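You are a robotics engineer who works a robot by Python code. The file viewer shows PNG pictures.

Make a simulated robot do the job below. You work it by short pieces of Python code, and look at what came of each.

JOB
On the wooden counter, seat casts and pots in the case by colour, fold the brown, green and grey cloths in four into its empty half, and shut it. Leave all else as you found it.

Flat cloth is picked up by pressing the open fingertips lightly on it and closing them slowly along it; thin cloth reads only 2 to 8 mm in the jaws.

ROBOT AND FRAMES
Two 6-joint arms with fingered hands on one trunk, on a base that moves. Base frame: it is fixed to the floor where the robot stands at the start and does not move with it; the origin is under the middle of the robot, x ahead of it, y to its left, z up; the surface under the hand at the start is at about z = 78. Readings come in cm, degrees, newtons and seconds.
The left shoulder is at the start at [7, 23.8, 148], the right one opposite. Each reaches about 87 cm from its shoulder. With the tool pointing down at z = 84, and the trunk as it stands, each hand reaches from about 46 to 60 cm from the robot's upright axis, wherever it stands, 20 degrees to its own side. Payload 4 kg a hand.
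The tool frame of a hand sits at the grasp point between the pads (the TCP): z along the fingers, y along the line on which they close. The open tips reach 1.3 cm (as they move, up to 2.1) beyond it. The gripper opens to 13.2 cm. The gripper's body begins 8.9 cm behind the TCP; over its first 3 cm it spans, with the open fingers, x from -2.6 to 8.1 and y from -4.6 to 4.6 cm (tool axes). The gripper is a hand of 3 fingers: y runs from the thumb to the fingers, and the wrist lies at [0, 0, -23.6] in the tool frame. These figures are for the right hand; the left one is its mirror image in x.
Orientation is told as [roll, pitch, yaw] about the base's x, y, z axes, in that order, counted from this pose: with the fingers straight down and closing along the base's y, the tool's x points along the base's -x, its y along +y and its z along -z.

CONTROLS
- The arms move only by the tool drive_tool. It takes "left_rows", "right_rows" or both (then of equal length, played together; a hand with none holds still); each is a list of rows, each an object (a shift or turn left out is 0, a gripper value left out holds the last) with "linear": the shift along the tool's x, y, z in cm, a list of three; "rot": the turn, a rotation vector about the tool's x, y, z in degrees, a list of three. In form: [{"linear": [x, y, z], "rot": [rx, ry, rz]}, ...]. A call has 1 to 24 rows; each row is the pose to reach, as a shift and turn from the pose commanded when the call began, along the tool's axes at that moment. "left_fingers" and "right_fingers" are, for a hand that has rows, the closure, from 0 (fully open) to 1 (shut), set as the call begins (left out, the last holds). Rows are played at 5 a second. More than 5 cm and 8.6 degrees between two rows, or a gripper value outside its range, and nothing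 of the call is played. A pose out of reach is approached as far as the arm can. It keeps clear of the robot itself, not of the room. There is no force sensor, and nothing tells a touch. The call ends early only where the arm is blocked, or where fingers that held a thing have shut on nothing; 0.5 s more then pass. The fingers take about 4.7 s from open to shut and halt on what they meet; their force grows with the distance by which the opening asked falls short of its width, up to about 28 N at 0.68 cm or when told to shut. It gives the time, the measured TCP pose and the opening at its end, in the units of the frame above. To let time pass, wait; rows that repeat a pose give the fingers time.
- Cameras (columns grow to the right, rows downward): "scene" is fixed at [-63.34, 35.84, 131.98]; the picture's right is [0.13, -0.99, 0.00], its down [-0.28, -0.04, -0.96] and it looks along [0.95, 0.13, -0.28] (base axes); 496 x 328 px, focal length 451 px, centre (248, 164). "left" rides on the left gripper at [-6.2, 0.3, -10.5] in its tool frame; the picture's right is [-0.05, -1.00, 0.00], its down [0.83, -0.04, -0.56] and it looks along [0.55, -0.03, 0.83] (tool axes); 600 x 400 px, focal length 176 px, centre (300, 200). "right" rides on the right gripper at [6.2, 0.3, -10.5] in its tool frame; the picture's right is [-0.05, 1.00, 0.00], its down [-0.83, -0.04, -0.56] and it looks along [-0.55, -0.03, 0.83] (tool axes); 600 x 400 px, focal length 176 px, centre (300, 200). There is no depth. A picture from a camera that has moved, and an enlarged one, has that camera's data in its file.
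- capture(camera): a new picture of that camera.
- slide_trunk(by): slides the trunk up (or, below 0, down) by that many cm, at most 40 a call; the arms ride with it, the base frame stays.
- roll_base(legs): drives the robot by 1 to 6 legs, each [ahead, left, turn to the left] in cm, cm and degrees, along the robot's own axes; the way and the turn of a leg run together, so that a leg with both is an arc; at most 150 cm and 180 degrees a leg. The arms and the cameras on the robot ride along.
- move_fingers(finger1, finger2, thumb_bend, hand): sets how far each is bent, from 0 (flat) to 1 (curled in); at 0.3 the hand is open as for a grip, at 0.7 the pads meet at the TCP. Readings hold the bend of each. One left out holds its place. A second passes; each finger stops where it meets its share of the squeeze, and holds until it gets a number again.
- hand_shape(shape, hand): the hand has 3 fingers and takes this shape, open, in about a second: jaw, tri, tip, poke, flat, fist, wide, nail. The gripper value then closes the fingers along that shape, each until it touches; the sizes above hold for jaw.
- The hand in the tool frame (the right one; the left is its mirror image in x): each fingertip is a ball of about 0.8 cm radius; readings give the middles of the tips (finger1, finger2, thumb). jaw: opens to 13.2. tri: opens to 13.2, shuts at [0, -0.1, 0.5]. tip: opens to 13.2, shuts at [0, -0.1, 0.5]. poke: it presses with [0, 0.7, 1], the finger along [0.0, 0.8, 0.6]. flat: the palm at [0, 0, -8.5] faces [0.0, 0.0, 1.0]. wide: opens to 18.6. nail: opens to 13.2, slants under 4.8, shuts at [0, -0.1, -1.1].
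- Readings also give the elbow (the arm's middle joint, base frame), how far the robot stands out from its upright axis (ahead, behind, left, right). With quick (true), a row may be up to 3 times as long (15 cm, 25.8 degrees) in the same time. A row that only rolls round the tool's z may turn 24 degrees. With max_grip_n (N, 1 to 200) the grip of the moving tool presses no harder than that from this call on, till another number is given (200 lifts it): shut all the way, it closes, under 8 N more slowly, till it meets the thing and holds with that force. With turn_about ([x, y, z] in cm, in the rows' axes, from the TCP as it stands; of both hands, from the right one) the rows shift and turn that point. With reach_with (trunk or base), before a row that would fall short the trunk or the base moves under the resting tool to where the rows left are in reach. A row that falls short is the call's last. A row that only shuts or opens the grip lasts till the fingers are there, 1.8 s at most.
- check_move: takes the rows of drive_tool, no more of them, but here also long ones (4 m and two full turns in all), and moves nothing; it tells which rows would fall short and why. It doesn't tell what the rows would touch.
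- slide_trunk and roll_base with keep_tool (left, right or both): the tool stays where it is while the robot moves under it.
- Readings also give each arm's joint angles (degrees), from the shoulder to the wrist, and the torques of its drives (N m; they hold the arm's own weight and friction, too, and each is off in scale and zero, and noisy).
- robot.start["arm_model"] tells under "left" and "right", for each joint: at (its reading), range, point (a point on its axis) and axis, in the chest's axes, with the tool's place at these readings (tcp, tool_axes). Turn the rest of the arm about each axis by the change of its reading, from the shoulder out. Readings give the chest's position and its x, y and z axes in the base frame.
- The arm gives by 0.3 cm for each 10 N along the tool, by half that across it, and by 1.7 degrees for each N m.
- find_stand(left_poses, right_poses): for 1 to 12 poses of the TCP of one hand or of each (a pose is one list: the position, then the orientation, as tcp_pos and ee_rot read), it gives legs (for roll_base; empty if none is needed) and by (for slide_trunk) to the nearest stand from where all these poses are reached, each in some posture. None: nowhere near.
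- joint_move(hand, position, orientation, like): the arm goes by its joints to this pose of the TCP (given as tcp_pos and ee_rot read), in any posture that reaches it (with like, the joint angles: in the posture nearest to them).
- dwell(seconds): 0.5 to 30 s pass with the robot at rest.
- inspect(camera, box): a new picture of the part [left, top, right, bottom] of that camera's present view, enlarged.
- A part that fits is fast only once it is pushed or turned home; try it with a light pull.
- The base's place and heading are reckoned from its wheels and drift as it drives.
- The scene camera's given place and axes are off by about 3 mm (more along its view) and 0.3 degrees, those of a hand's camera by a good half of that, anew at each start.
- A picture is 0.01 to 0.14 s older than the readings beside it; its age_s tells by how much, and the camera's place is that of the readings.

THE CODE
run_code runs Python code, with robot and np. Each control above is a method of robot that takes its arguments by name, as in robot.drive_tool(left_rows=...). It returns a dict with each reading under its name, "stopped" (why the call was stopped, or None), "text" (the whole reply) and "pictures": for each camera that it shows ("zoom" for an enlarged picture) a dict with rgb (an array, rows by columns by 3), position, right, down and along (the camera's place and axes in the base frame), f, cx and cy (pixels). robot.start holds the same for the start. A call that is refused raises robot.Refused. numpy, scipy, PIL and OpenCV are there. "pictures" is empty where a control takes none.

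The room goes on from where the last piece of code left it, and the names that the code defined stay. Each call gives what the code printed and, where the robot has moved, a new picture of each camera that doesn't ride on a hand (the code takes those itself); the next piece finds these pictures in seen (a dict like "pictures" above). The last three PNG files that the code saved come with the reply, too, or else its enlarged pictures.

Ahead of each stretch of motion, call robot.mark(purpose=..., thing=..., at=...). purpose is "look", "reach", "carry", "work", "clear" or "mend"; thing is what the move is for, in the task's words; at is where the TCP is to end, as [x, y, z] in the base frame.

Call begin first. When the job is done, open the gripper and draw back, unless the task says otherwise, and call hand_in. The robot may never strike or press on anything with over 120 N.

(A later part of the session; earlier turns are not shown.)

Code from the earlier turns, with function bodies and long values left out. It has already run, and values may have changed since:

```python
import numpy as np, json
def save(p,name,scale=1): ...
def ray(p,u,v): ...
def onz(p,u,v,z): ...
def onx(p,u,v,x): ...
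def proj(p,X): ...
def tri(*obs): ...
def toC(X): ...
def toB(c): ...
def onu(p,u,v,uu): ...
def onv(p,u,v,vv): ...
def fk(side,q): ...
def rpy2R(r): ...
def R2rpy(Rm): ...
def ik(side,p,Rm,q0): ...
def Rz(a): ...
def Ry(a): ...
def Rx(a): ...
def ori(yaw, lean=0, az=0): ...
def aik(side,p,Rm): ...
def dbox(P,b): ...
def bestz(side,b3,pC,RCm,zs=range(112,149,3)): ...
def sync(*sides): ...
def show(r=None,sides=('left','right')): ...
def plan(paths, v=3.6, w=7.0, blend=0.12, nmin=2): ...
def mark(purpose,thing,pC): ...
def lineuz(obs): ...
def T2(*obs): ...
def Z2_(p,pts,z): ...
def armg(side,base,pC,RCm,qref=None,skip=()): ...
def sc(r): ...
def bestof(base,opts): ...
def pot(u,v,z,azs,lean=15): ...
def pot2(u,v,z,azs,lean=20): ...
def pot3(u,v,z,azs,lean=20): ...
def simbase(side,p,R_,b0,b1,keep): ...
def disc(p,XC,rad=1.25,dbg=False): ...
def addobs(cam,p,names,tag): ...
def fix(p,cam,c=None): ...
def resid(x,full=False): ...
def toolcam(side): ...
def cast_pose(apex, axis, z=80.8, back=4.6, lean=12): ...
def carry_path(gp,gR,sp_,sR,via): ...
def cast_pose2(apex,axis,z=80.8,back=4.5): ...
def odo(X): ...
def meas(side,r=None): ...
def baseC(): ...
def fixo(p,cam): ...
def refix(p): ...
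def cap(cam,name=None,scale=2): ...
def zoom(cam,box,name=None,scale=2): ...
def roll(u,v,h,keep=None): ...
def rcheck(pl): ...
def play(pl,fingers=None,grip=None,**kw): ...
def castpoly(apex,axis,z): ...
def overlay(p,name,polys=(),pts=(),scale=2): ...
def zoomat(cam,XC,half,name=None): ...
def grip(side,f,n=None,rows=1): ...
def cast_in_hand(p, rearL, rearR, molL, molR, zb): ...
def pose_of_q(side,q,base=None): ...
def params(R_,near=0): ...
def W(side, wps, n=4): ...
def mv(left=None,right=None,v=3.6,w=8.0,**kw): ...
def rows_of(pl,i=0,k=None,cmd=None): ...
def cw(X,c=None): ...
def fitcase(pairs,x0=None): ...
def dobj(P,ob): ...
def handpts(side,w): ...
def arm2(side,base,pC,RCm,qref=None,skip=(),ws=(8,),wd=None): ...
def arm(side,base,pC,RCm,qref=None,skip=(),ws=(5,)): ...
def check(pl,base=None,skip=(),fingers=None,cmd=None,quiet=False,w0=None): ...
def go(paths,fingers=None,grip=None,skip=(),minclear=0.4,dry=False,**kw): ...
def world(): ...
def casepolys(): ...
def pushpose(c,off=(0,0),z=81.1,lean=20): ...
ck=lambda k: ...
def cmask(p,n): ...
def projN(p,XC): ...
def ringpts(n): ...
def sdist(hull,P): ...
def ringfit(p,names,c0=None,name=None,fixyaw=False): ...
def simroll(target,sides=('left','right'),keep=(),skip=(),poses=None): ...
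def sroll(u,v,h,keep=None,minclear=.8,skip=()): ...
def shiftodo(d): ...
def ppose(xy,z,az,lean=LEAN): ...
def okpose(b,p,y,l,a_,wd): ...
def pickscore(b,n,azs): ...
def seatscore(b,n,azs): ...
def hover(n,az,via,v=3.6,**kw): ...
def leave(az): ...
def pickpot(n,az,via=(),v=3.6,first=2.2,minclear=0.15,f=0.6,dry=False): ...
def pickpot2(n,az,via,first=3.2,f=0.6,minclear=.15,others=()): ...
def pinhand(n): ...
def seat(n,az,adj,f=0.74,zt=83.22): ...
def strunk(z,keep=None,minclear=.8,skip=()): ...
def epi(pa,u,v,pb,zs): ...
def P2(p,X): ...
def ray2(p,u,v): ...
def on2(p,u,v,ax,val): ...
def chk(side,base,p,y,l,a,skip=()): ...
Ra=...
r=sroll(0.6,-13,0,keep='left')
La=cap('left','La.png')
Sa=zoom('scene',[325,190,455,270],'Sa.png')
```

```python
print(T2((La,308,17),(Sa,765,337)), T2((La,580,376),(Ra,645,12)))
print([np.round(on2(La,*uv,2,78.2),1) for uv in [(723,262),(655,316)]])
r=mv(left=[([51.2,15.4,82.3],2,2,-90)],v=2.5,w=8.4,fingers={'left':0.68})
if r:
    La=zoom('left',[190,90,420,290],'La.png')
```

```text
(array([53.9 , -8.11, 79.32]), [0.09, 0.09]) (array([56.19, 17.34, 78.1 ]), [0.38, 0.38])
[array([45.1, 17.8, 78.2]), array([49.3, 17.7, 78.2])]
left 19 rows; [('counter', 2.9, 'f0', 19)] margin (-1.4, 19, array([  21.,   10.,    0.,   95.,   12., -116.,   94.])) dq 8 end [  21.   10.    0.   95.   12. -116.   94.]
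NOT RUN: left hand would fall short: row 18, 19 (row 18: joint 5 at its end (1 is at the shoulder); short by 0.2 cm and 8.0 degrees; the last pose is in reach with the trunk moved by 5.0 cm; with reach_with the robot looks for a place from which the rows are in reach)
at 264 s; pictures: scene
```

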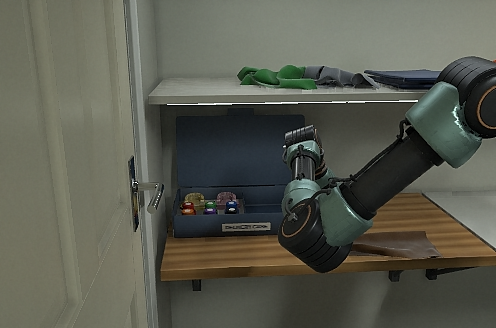

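```python
b=baseC(); print(b)
for p,y,l,a in [([51.2,15.6,79.3],2,2,-90),([51.2,15.6,79.3],2,3,-45),([51.2,15.6,82.3],2,7,-20),([51,10,87],2,20,-45),([50.5,3,87.5],2,25,-55),([50,-6,81],2,28,-80),([50,-6,81],2,35,-80),([50,3.5,79.5],2,2,-90)]:
    print(p,chk('left',b,p,y,l,a))
r=mv(left=[([51.2,15.7,82.3],2,7,-20)],v=2.5,w=8.4,fingers={'left':0.68})
if r:
    La=zoom('left',[190,90,420,290],'La.png')
```

```text
(np.float64(0.5277196079964224), np.float64(-12.859841856611801), np.float64(0.06293051859156051), np.float64(122.73))
[51.2, 15.6, 79.3] (array([  20.,   10.,    0.,   92.,   12., -112.,   93.]), 3.5, -0.12, ('counter', 'f0'))
[51.2, 15.6, 79.3] (array([  18.,   10.,    0.,   94.,   12., -110.,   93.]), 5.1, -0.17, ('counter', 'f0'))
[51.2, 15.6, 82.3] (array([  17.,   12.,    0.,  101.,   15., -111.,   95.]), 3.9, 2.72, ('counter', 'f0'))
[51, 10, 87] (array([  14.,   12.,    0.,  112.,   28., -109.,  104.]), 5.6, 2.78, ('led', 'wrist'))
[50.5, 3, 87.5] (array([  14.,    1.,    0.,  113.,   23., -110.,  103.]), 4.6, 3.3, ('shelf', 'wrist'))
[50, -6, 81] (array([  14.,  -11.,    0.,   98.,   17., -105.,  100.]), -4.6, 0.12, ('counter', 'f0'))
[50, -6, 81] (array([  12.,   -6.,    0.,   98.,   29., -101.,  101.]), 4.7, -0.21, ('counter', 'f0'))
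[50, 3.5, 79.5] (array([  18.,  -12.,    0.,   95.,  -10., -112.,   92.]), -4.5, 0.08, ('counter', 'f0'))
left 18 rows; [('counter', 2.73, 'f0', 18)] margin (3.9, 18, array([  17.,   12.,    0.,  101.,   15., -111.,   95.])) dq 8 end [  17.   12.    0.  101.   15. -111.   95.]
t 267.8 stopped None base [  0.6 -12.9   0.1 122.7]
  left [51.21 15.62 82.31] z [ 0.12 -0.04 -0.99] y [-0.03  1.   -0.05] w 4.2 q [16.5, 11.6, 0.0, 102.1, 14.9, -111.3, 95.4] err [ 0.01 -0.08  0.01]
at 268 s; pictures: scene, La.png
```

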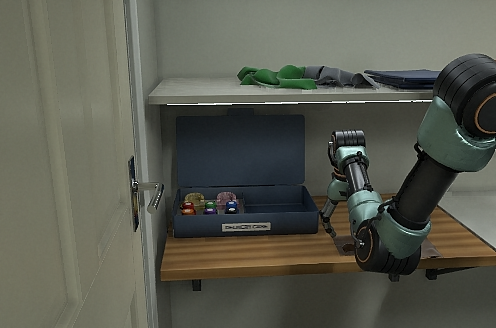

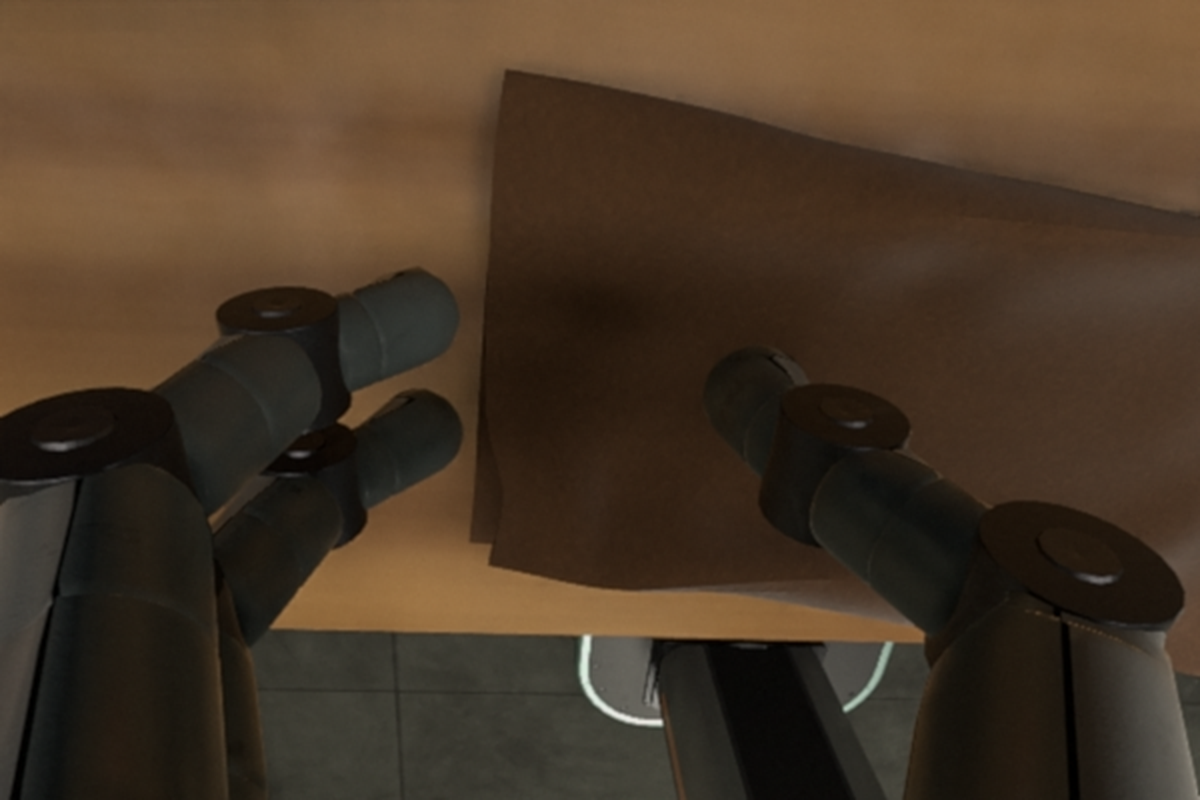

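```python
E=[on2(La,*uv,2,78.2) for uv in [(506,70),(484,330),(470,541)]]; print(np.round(E,2))
ve=E[1][1]
r=mv(left=[([51.0,ve+0.8-2.9,79.3],3,2,-90)],v=1.0,skip=['counter'])
if r:
    La=zoom('left',[210,110,400,270],'La.png')
```

```text
[[56.07 17.48 78.2 ]
 [50.99 17.79 78.2 ]
 [45.38 18.02 78.2 ]]
left 5 rows; [] margin (3.4, 4, array([  19.,   10.,    0.,   95.,   13., -112.,   94.])) dq 2 end [  19.   10.    0.   92.   12. -112.   94.]
t 269.1 stopped None base [  0.5 -12.9   0.1 122.7]
  left [51.   15.67 79.49] z [ 0.   -0.03 -1.  ] y [-0.05  1.   -0.03] w 4.22 q [19.1, 9.5, 0.0, 93.4, 11.5, -112.2, 94.3] err [ 0.   -0.02  0.19]
at 269 s; pictures: scene, La.png
```

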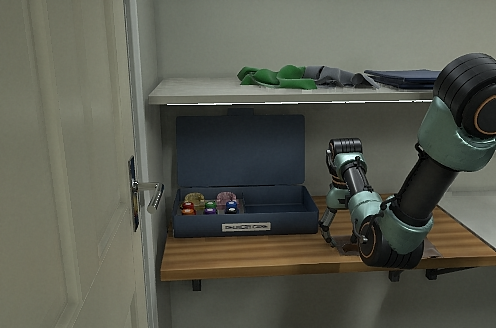

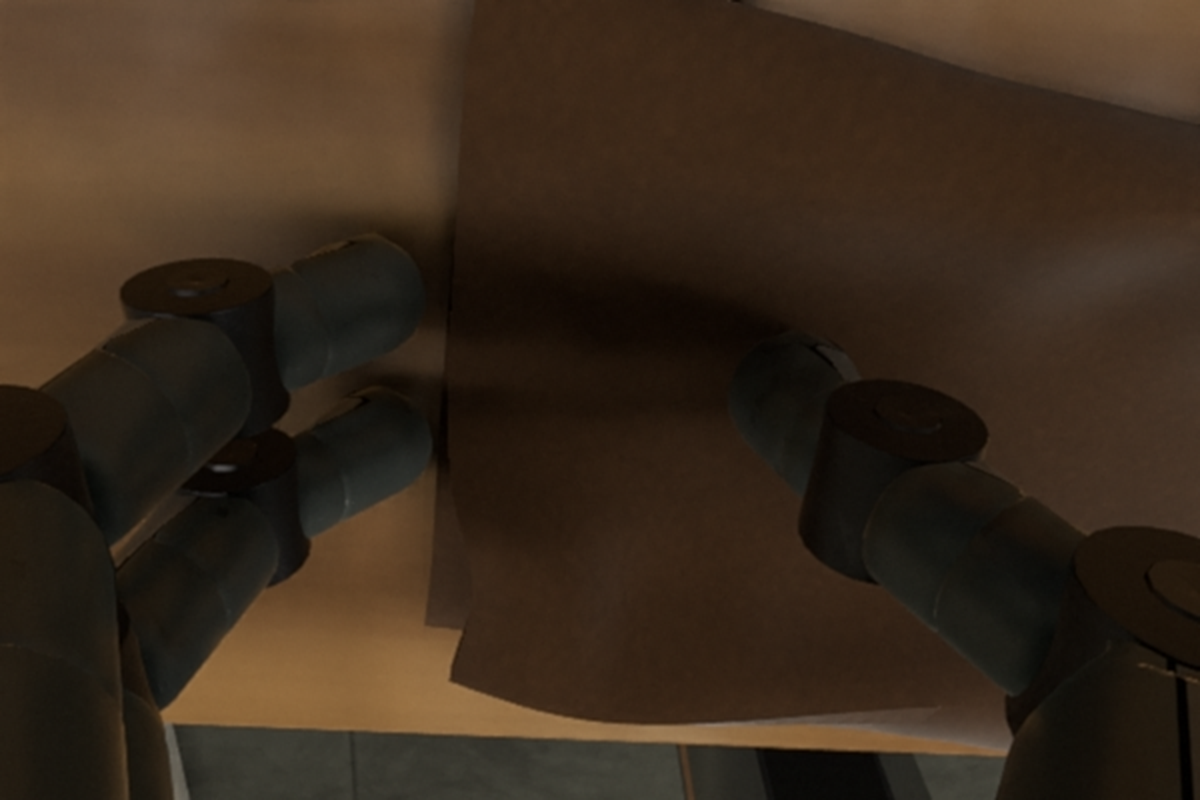

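```python
grip('left',1,25)
La0=zoom('left',[210,110,400,270],'La0.png')
mark('work','brown cloth',[50,-5,81])
r=mv(left=[([51.0,14.0,83.3],3,8,-35)],v=1.2,skip=['counter'])
La=zoom('left',[190,90,420,290],'La.png'); Sa=zoom('scene',[320,200,440,275],'Sa.png')
```

```text
t 271.8 left w 0.0 tips [[-1.16, 0.46, 0.47], [1.12, 0.55, 0.47], [-0.03, -0.87, 0.33]] pos [51.04 15.58 79.53]
left 5 rows; [] margin (2.1, 5, array([  17.,   11.,    0.,  103.,   16., -113.,   98.])) dq 4 end [  17.   11.    0.  103.   16. -113.   98.]
t 273.2 stopped None base [  0.5 -12.9   0.1 122.7]
  left [51.01 14.01 83.32] z [ 0.11 -0.08 -0.99] y [-0.04  1.   -0.09] w 0.0 q [17.1, 10.4, 0.0, 103.3, 16.3, -113.3, 97.7] err [0.01 0.01 0.02]
at 273 s; pictures: scene, La0.png, La.png, Sa.png
```

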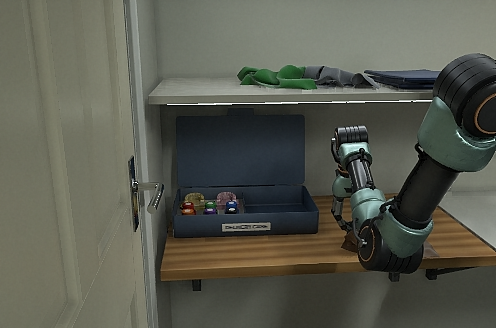

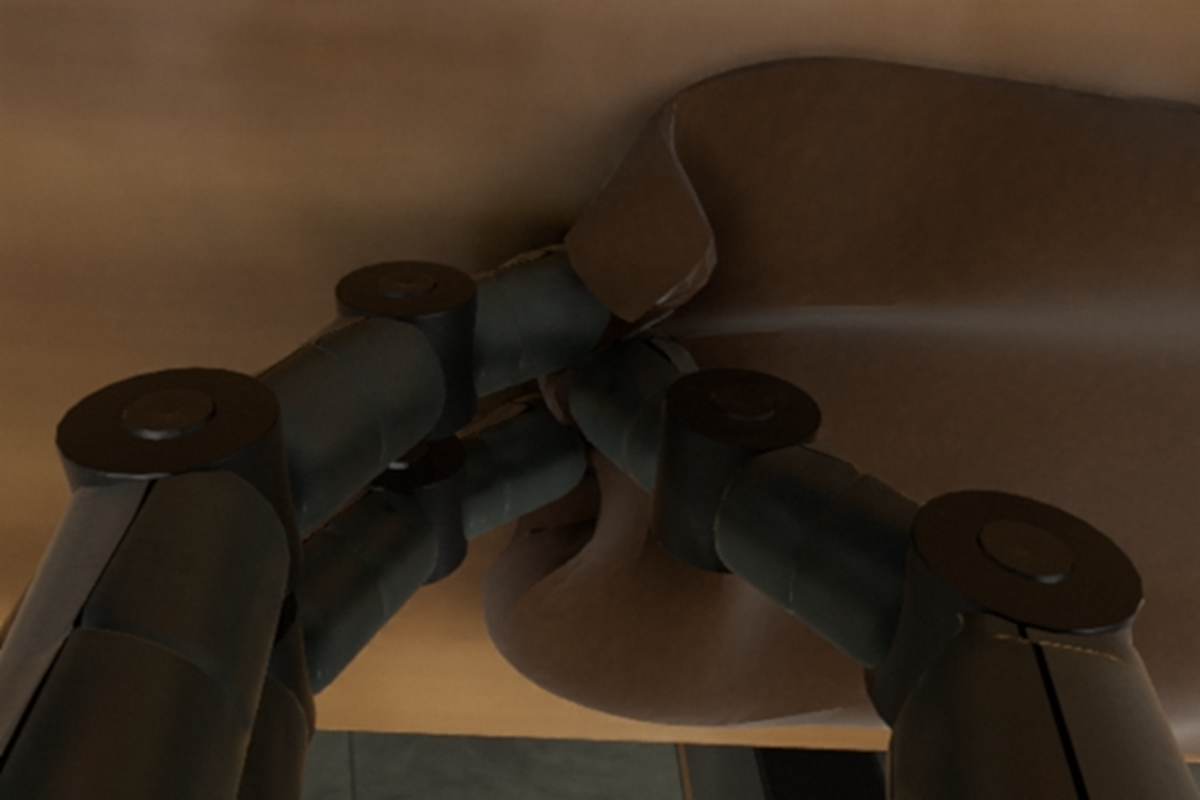

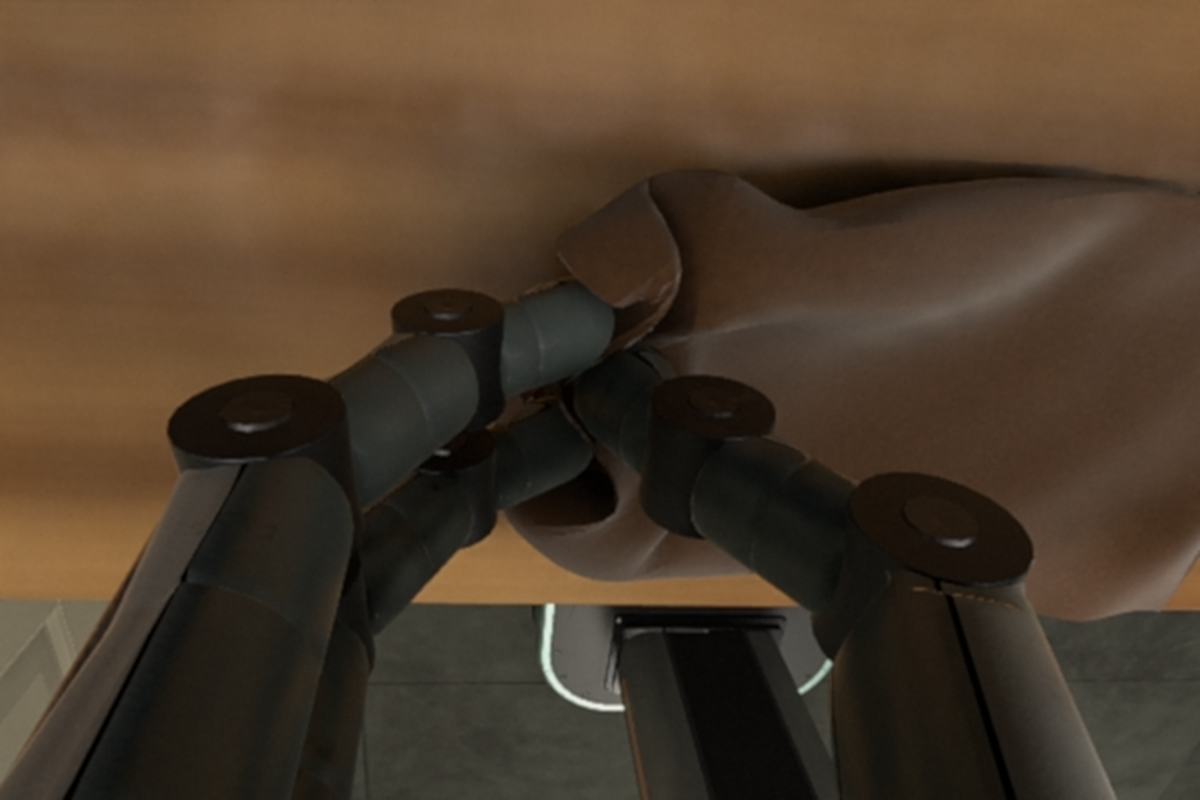

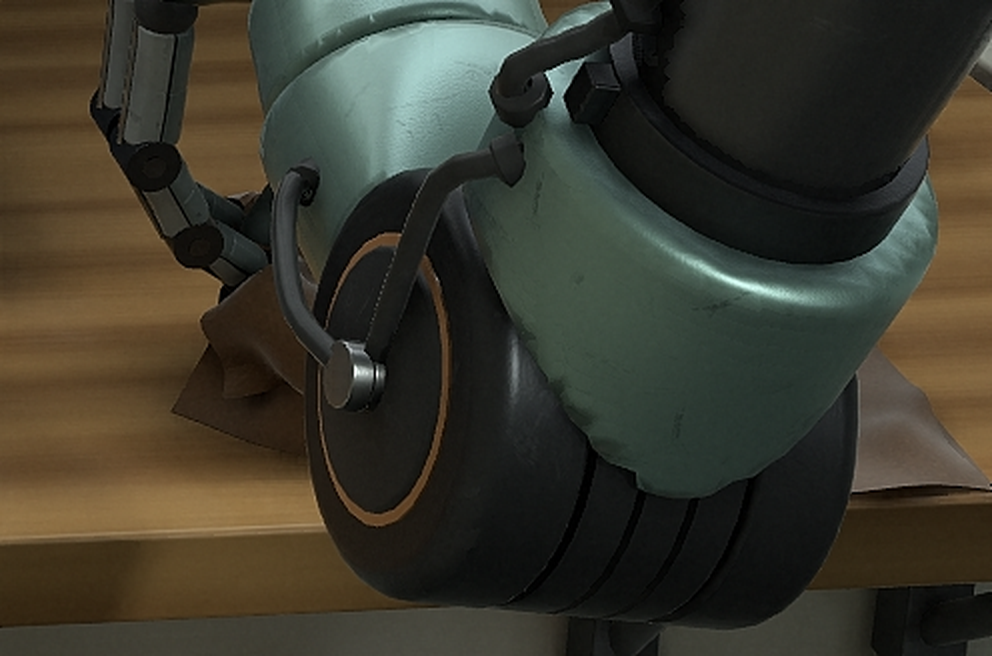

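```python
Ra=cap('right','Ra.png'); print(P2(Ra,[51,14,83]), P2(Ra,[50,-7,78]))
print(on2(Sa,172,411,0,46),on2(Sa,172,411,2,78.1))
```

```text
[ 544. -337.] [584.  93.]
[46.   17.52 79.66] [48.98 16.59 78.1 ]
at 273 s; pictures: Ra.png
```

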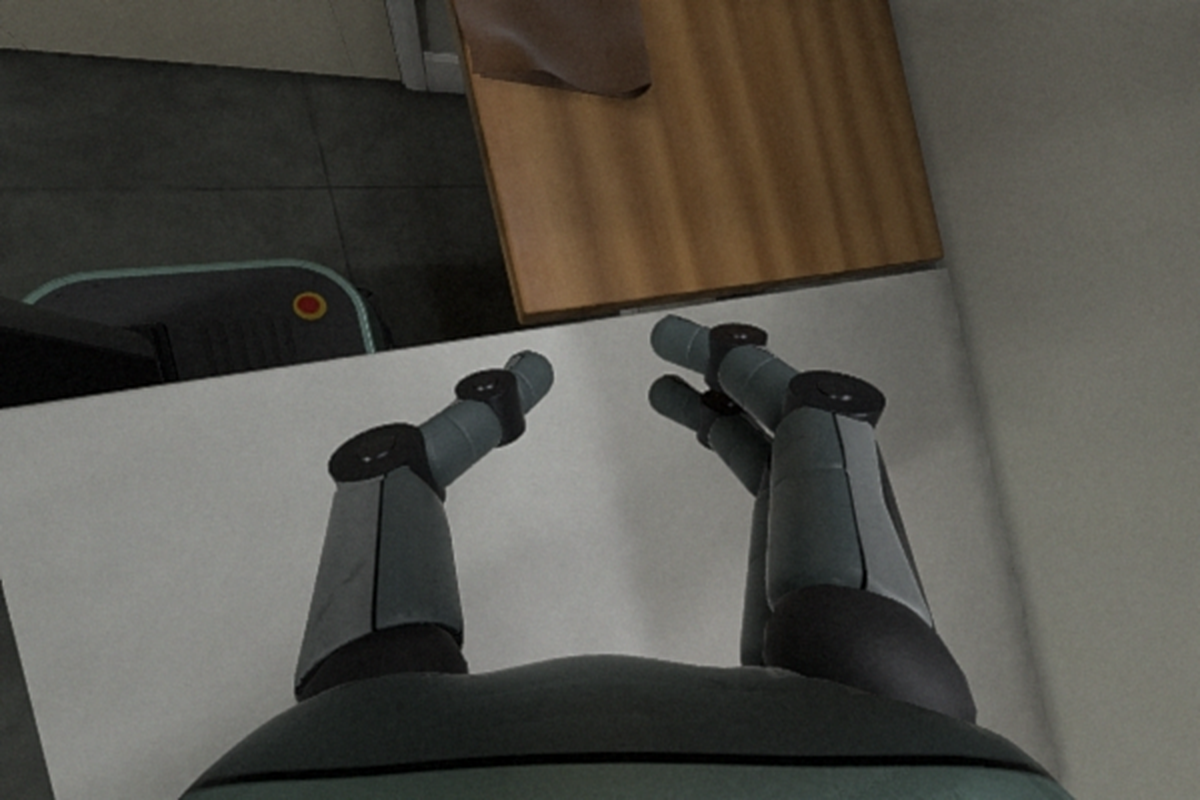

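```python
print([np.round(on2(Ra,*uv,2,78.3),1) for uv in [(472,73),(560,88),(635,98)]])
r=mv(left=[([50.8,9.5,87],2,20,-45),([50.3,2.5,87.3],1,27,-60),([49.7,-2.5,84.5],0,32,-75)],v=1.6)
La=cap('left','La.png'); Sa=zoom('scene',[340,200,460,275],'Sa.png'); Ra=zoom('right',[200,0,360,90],'Ra.png')
```

```text
[array([42.4, -6.7, 78.3]), array([48.1, -7.1, 78.3]), array([53.9, -7.4, 78.3])]
left 13 rows; [('led', 2.9, 'wrist', 4), ('shelf', 2.94, 'wrist', 4)] margin (2.2, 1, array([  17.,   11.,    0.,  104.,   17., -113.,   98.])) dq 4 end [  13.   -3.    0.  106.   30. -107.  102.]
t 276.4 stopped None base [  0.6 -12.9   0.1 122.7]
  left [49.64 -2.6  84.46] z [ 0.14 -0.51 -0.85] y [ 0.04  0.86 -0.51] w 0.0 q [12.3, -3.0, 0.0, 106.3, 29.3, -106.9, 101.9] err [-0.06 -0.1  -0.04]
at 277 s; pictures: scene, La.png, Sa.png, Ra.png
```

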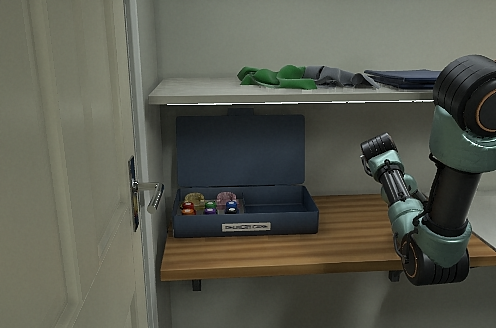

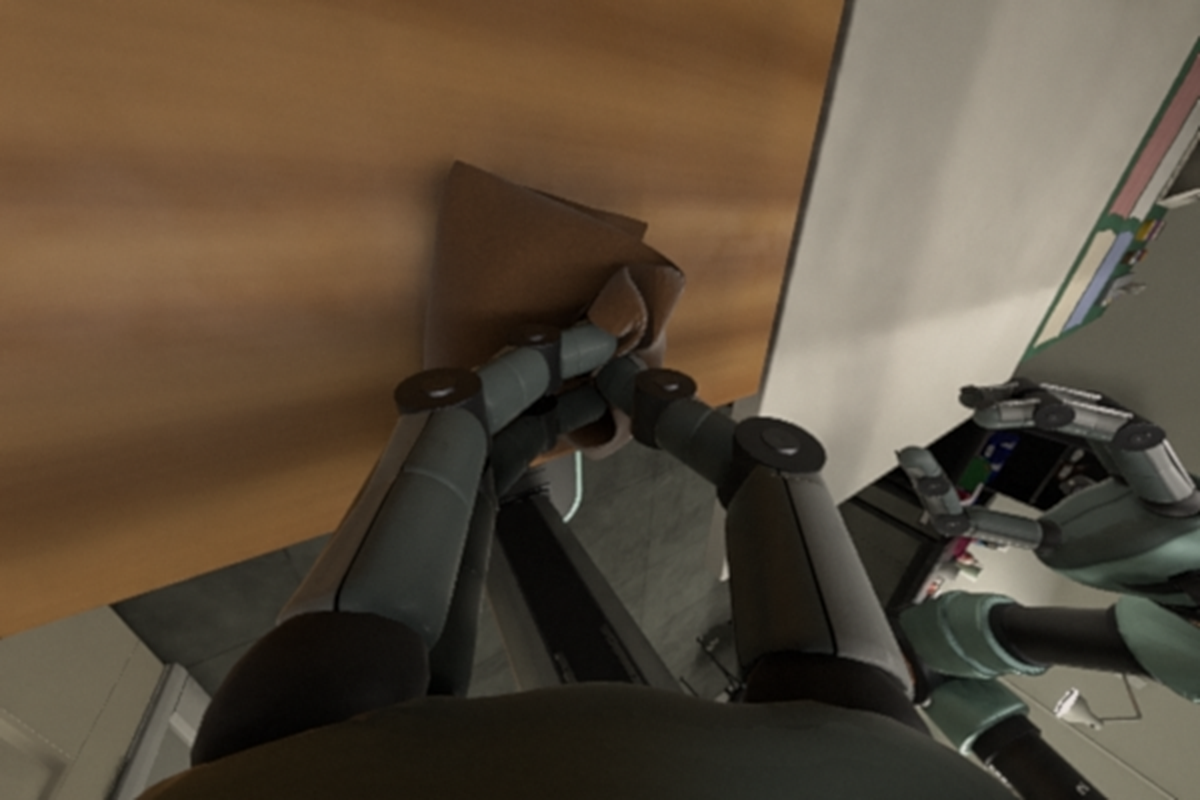

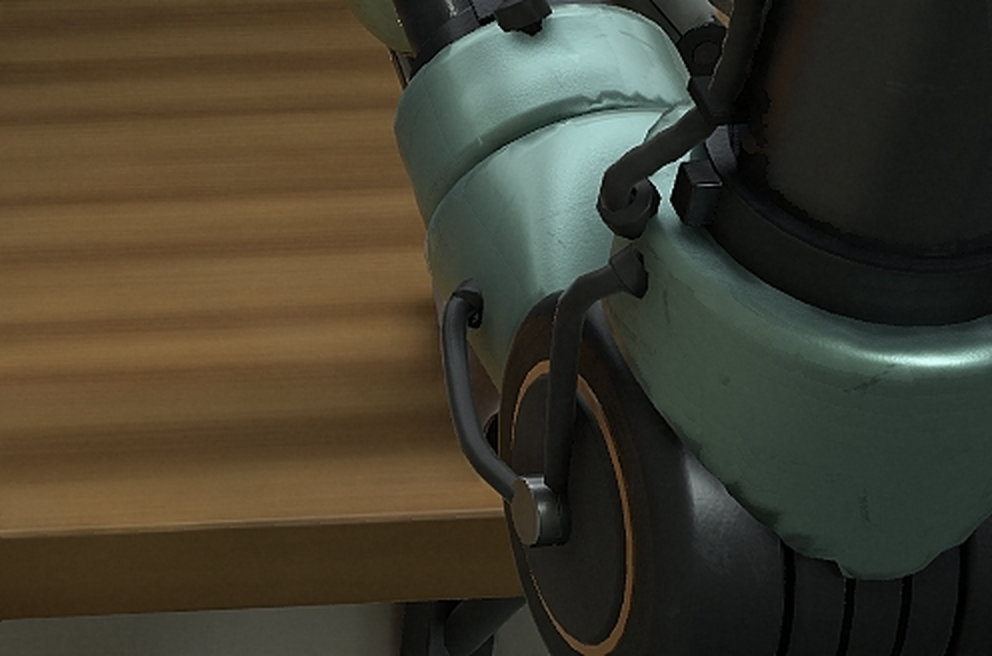

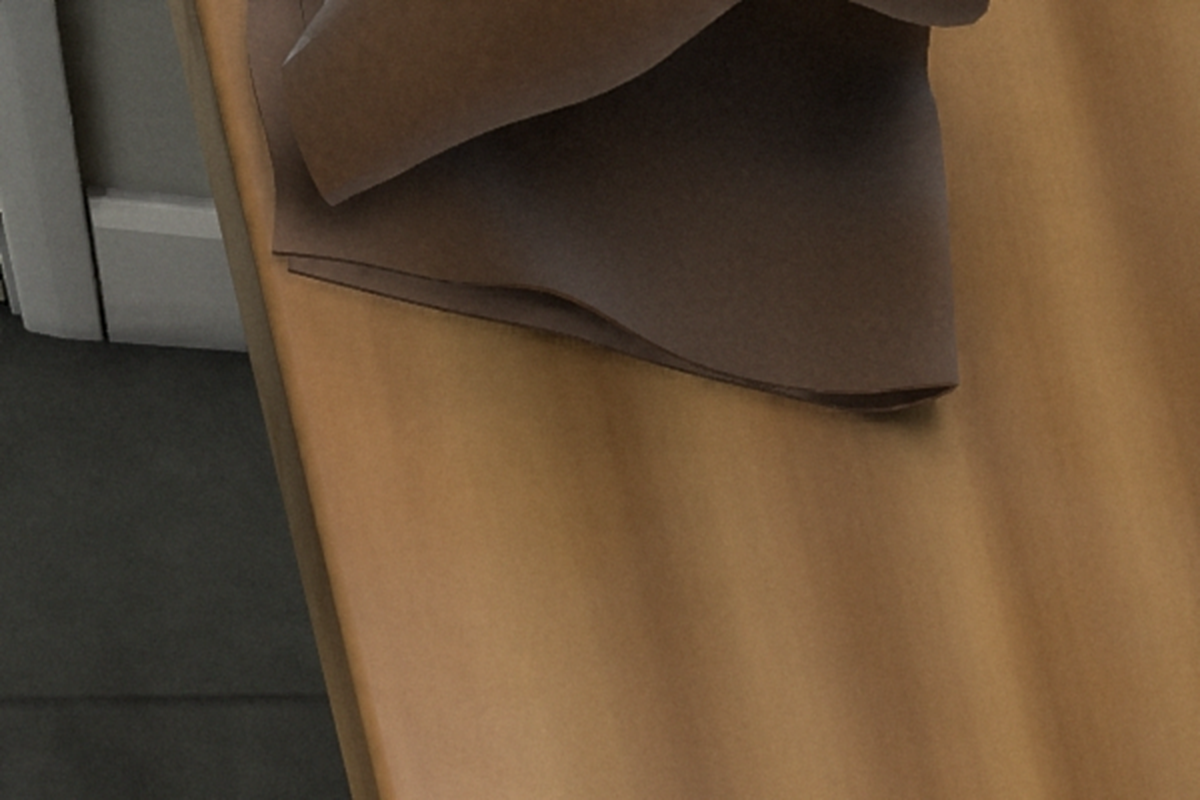

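```python
print([np.round(on2(Ra,*uv,2,78.15),1) for uv in [(289,270),(560,337),(865,412)]])
for z in (78.5,79,80,81): print(z,np.round(on2(Ra,333,206,2,z),1),np.round(on2(Ra,283,66,2,z+2),1))
La=zoom('left',[190,60,380,250],'La.png')
print([np.round(on2(La,*uv,2,78.5),1) for uv in []])
```

```text
[array([42.8, -6.4, 78.2]), array([47.4, -7.2, 78.2]), array([53.4, -8.2, 78.2])]
78.5 [43.7 -5.6 78.5] [42.9 -5.5 80.5]
79 [43.6 -6.1 79. ] [42.8 -6.1 81. ]
80 [43.3 -7.1 80. ] [42.5 -7.2 82. ]
81 [43.  -8.2 81. ] [42.3 -8.4 83. ]
[]
at 277 s; pictures: La.png
```

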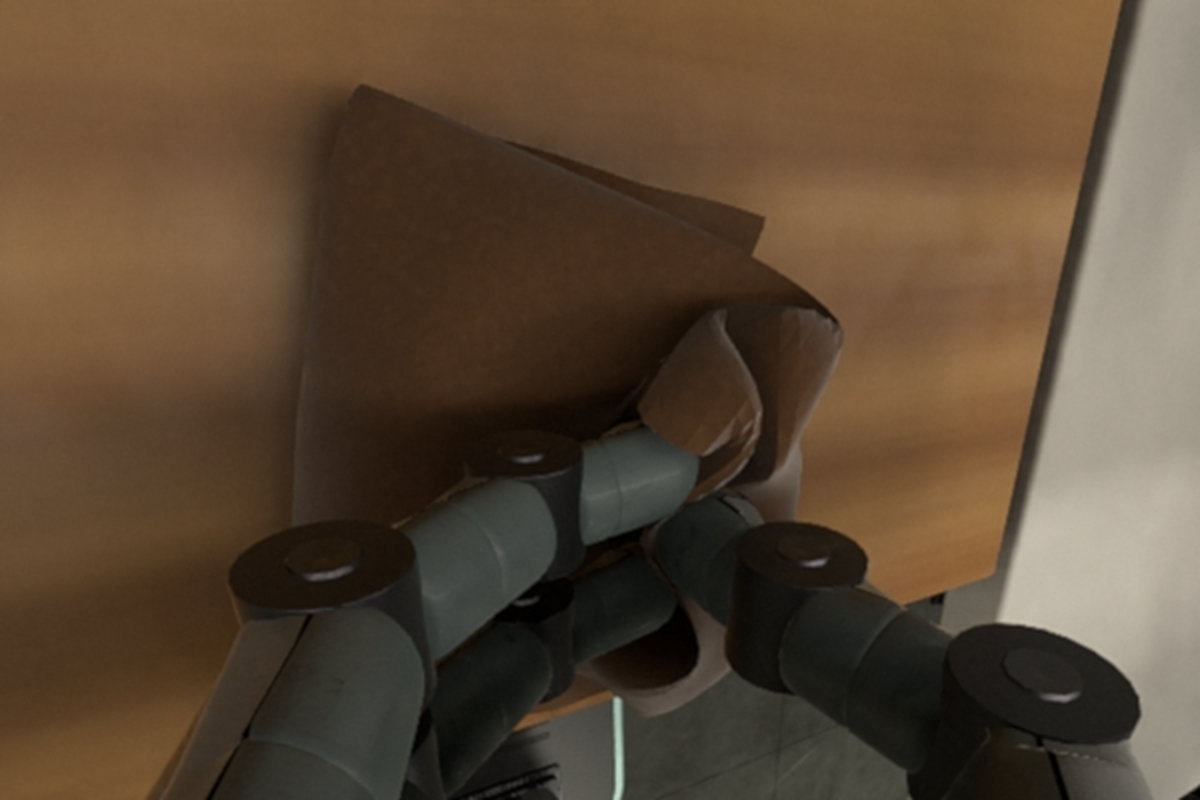

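```python
print([np.round(on2(La,*uv,2,79.3),1) for uv in [(360,85),(300,400),(293,520),(765,217)]])
r=mv(left=[([49.5,-4.2,82.6],0,31,-78),([49.4,-4.7,81.0],0,31,-78)],v=1.0,minclear=0.1)
La=zoom('left',[190,60,380,250],'La.png'); Ra=zoom('right',[200,0,360,90],'Ra.png')
```

```text
[array([56.2,  0.3, 79.3]), array([51.5,  2. , 79.3]), array([49.4,  2.5, 79.3]), array([54.5, -7.9, 79.3])]
left 6 rows; [('counter', 1.21, 'f0', 6)] margin (3.6, 6, array([  11.,   -7.,    0.,  101.,   24., -103.,   98.])) dq 3 end [  11.   -7.    0.  101.   24. -103.   98.]
t 278.5 stopped None base [  0.5 -13.    0.1 122.7]
  left [49.44 -4.76 81.02] z [ 0.11 -0.5  -0.86] y [ 0.03  0.86 -0.5 ] w 0.0 q [11.0, -7.4, 0.0, 101.4, 23.6, -103.5, 98.1] err [ 0.04 -0.06  0.02]
at 278 s; pictures: scene, La.png, Ra.png
```

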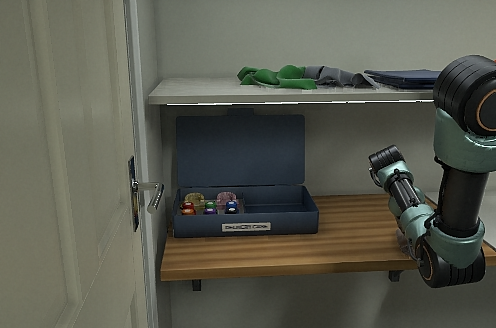

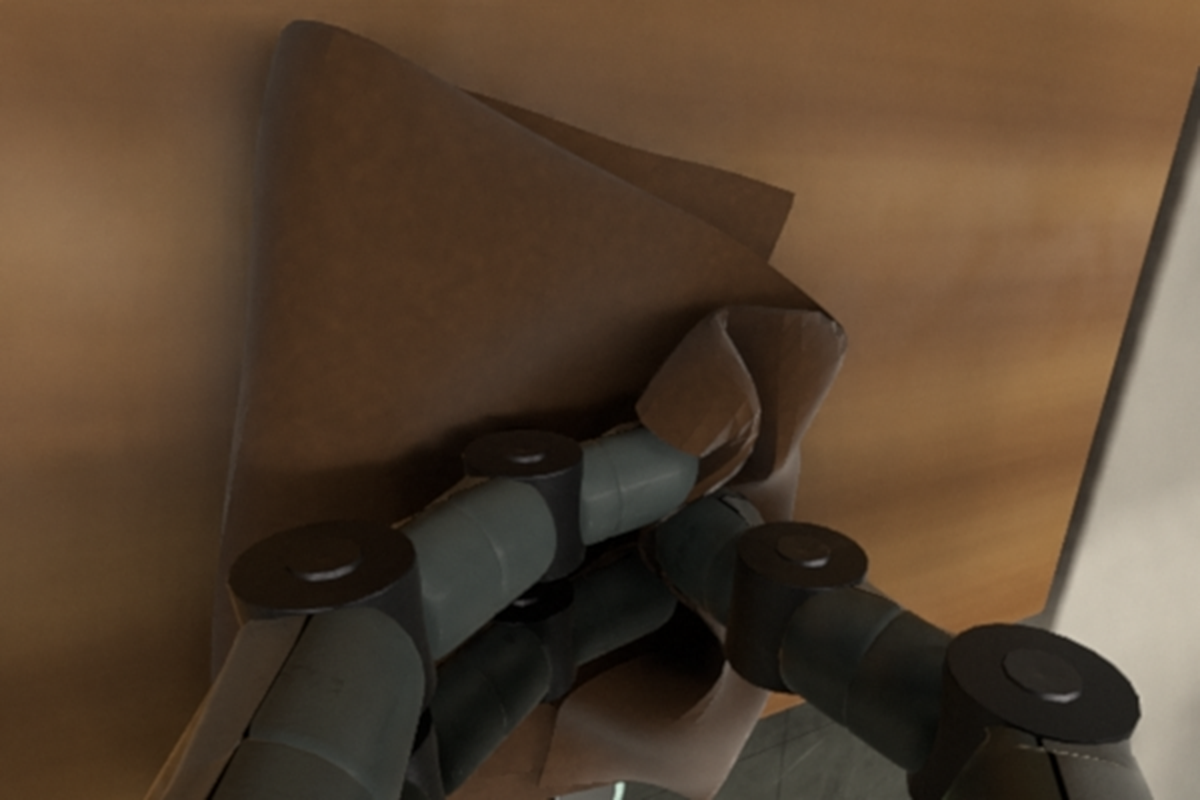

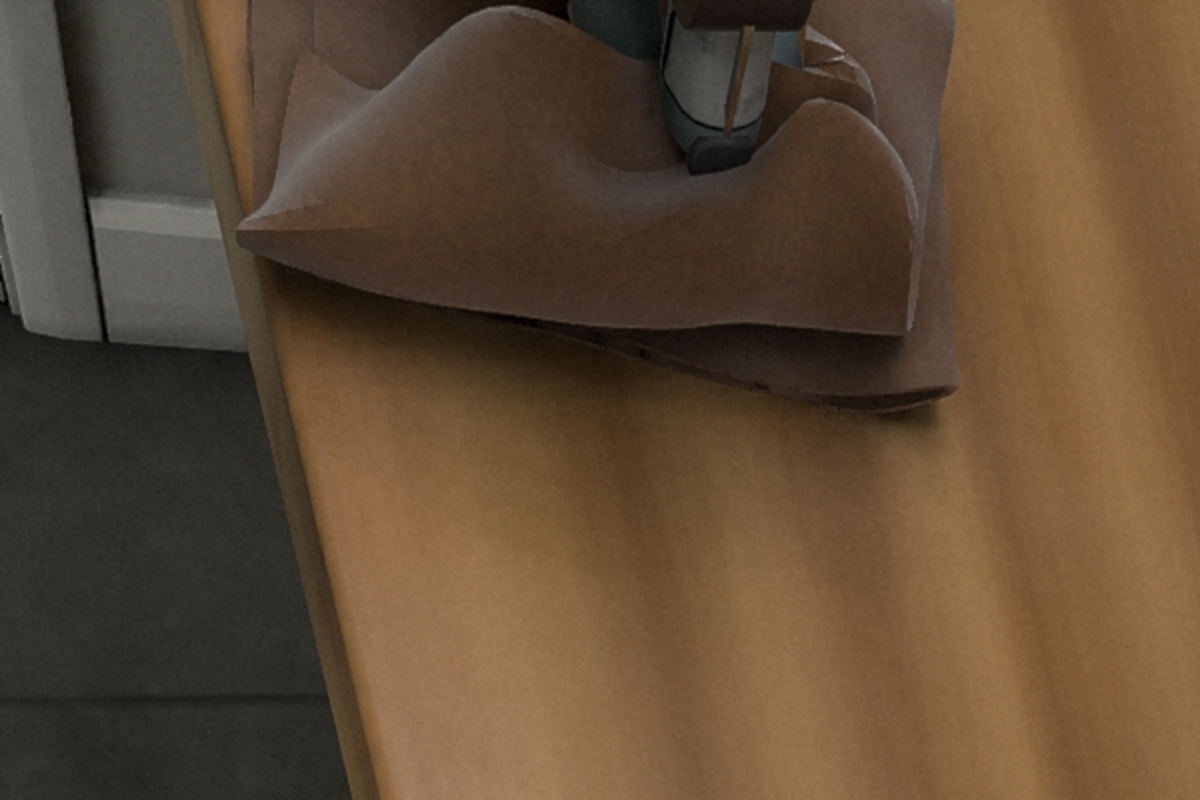

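```python
r=mv(left=[([49.9,-2.0,84.3],0,27,-75),([50.3,1.8,85.3],0,20,-65),([50.2,0.6,81.4],0,18,-75)],v=1.2,minclear=0.1)
La=zoom('left',[170,40,390,260],'La.png'); Ra=zoom('right',[200,0,360,90],'Ra.png')
```

```text
left 12 rows; [('counter', 1.48, 'f0', 1)] margin (1.9, 8, array([  16.,   -4.,    0.,  107.,   16., -113.,   98.])) dq 2 end [  15.   -6.    0.  101.   12. -110.   96.]
t 281.2 stopped None base [  0.6 -12.9   0.1 122.7]
  left [50.17  0.51 81.45] z [ 0.08 -0.3  -0.95] y [ 0.02  0.95 -0.3 ] w 0.0 q [14.9, -6.5, 0.0, 101.3, 12.0, -110.5, 95.8] err [-0.03 -0.09  0.05]
at 281 s; pictures: scene, La.png, Ra.png
```

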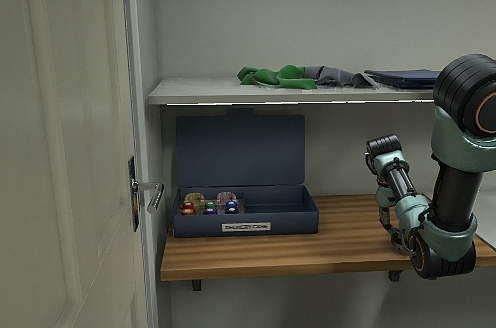

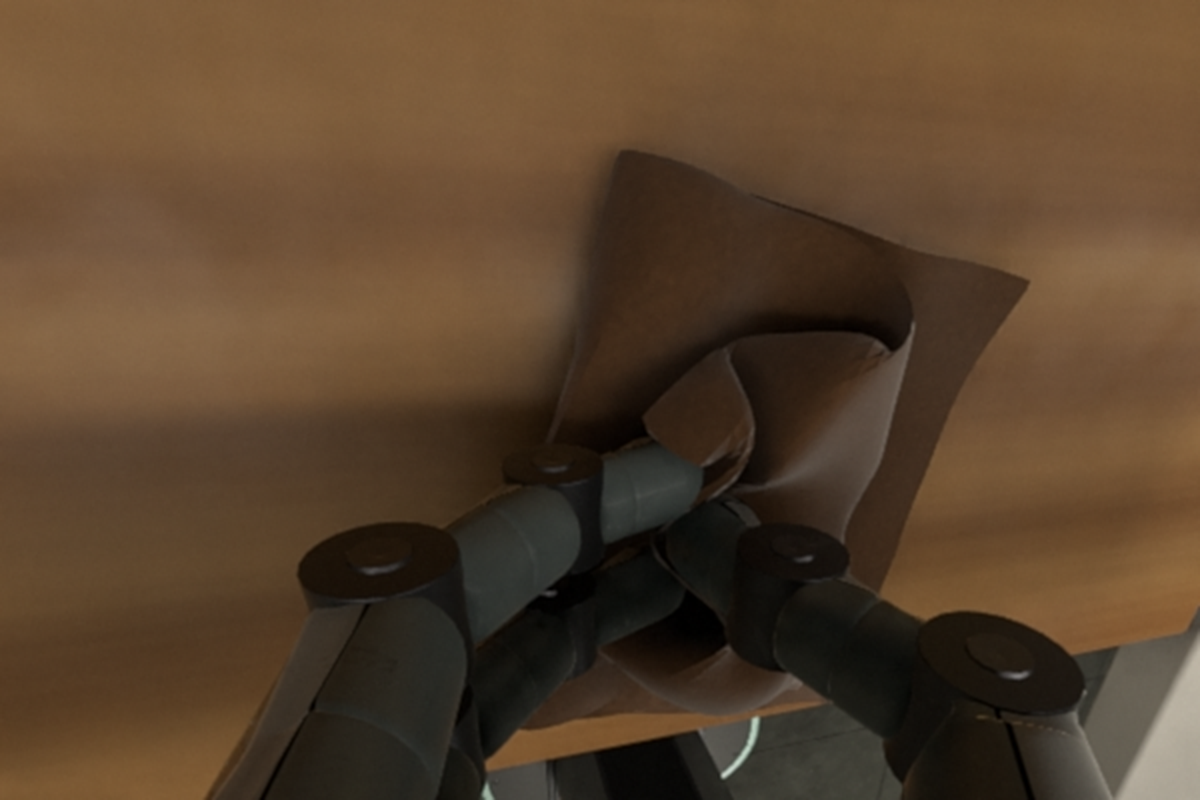

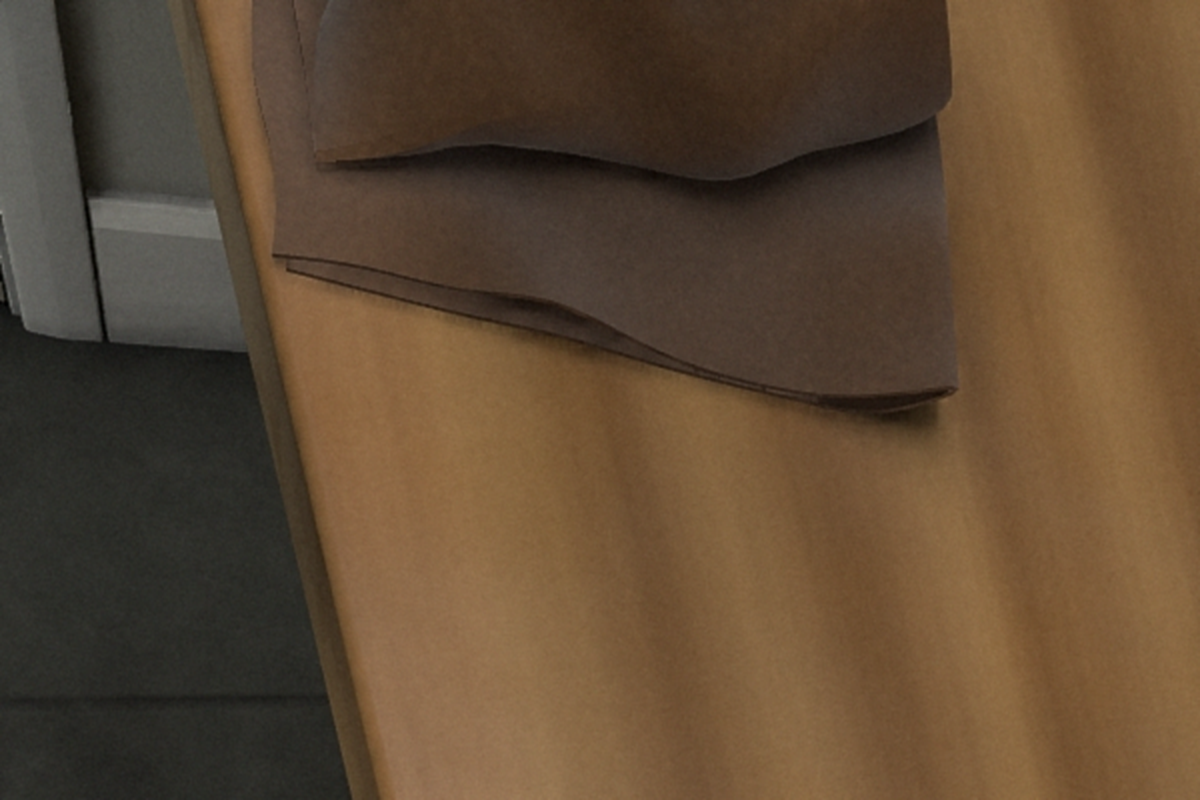

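```python
for nm,uv,z in [('crease far',(622,150),79.8),('crease mid',(577,350),79.5),('crease',(553,440),79.5),('bulge far',(912,320),80),('bulge mid',(848,530),80),('end far',(1030,281),79.3),('end mid',(900,545),78.5)]:
    print(nm,np.round(on2(La,*uv,2,z),1))
print(T2((La,1030,281),(Ra,957,388)),T2((La,912,320),(Ra,948,105)))
print([np.round(on2(Ra,*uv,2,79),1) for uv in [(320,167),(480,146),(720,181),(935,118)]])
```

```text
crease far [56.4  1.3 79.8]
crease mid [53.4  2.1 79.5]
crease [51.7  2.6 79.5]
bulge far [53.9 -4.5 80. ]
bulge mid [49.4 -3.9 80. ]
end far [54.6 -7.9 79.3]
end mid [48.  -6.7 78.5]
(array([54.75, -8.28, 78.99]), [0.19, 0.19]) (array([54.38, -4.34, 80.59]), [0.47, 0.47])
[array([43.5, -5.4, 79. ]), array([46.4, -4.7, 79. ]), array([50.8, -4.7, 79. ]), array([55.9, -2.8, 79. ])]
at 281 s; pictures: none, as the robot has not moved
```

```python
mark('carry','brown cloth',[64,10,108])
W=[([51,-1,88],-10,32,-45),([56,3,97],-50,60,-20),([64,9,108.2],-90,86,0)]
r=mv(left=W,v=2.6,dry=True)
for p,l,a in [([75.5,30.5,108],86,0),([76,30.5,102],72,0),([63,30.5,91],45,0),([73.5,30.5,80.8],25,0)]:
    for b in ([0.5,-13,0,122.7],[4,-3,0,122.7]):
        print(p,b,chk('left',b,p,-90,l,a))
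```

```text
Traceback (most recent call last):
  File "code136", line 3, in <module>
    r=mv(left=W,v=2.6,dry=True)
  File "code33", line 28, in mv
    r=go({s:W(s,x) for s,x in wp.items()},v=v,w=w,**kw)
            ~^^^^^
TypeError: 'list' object is not callable
at 281 s; pictures: none, as the robot has not moved
```

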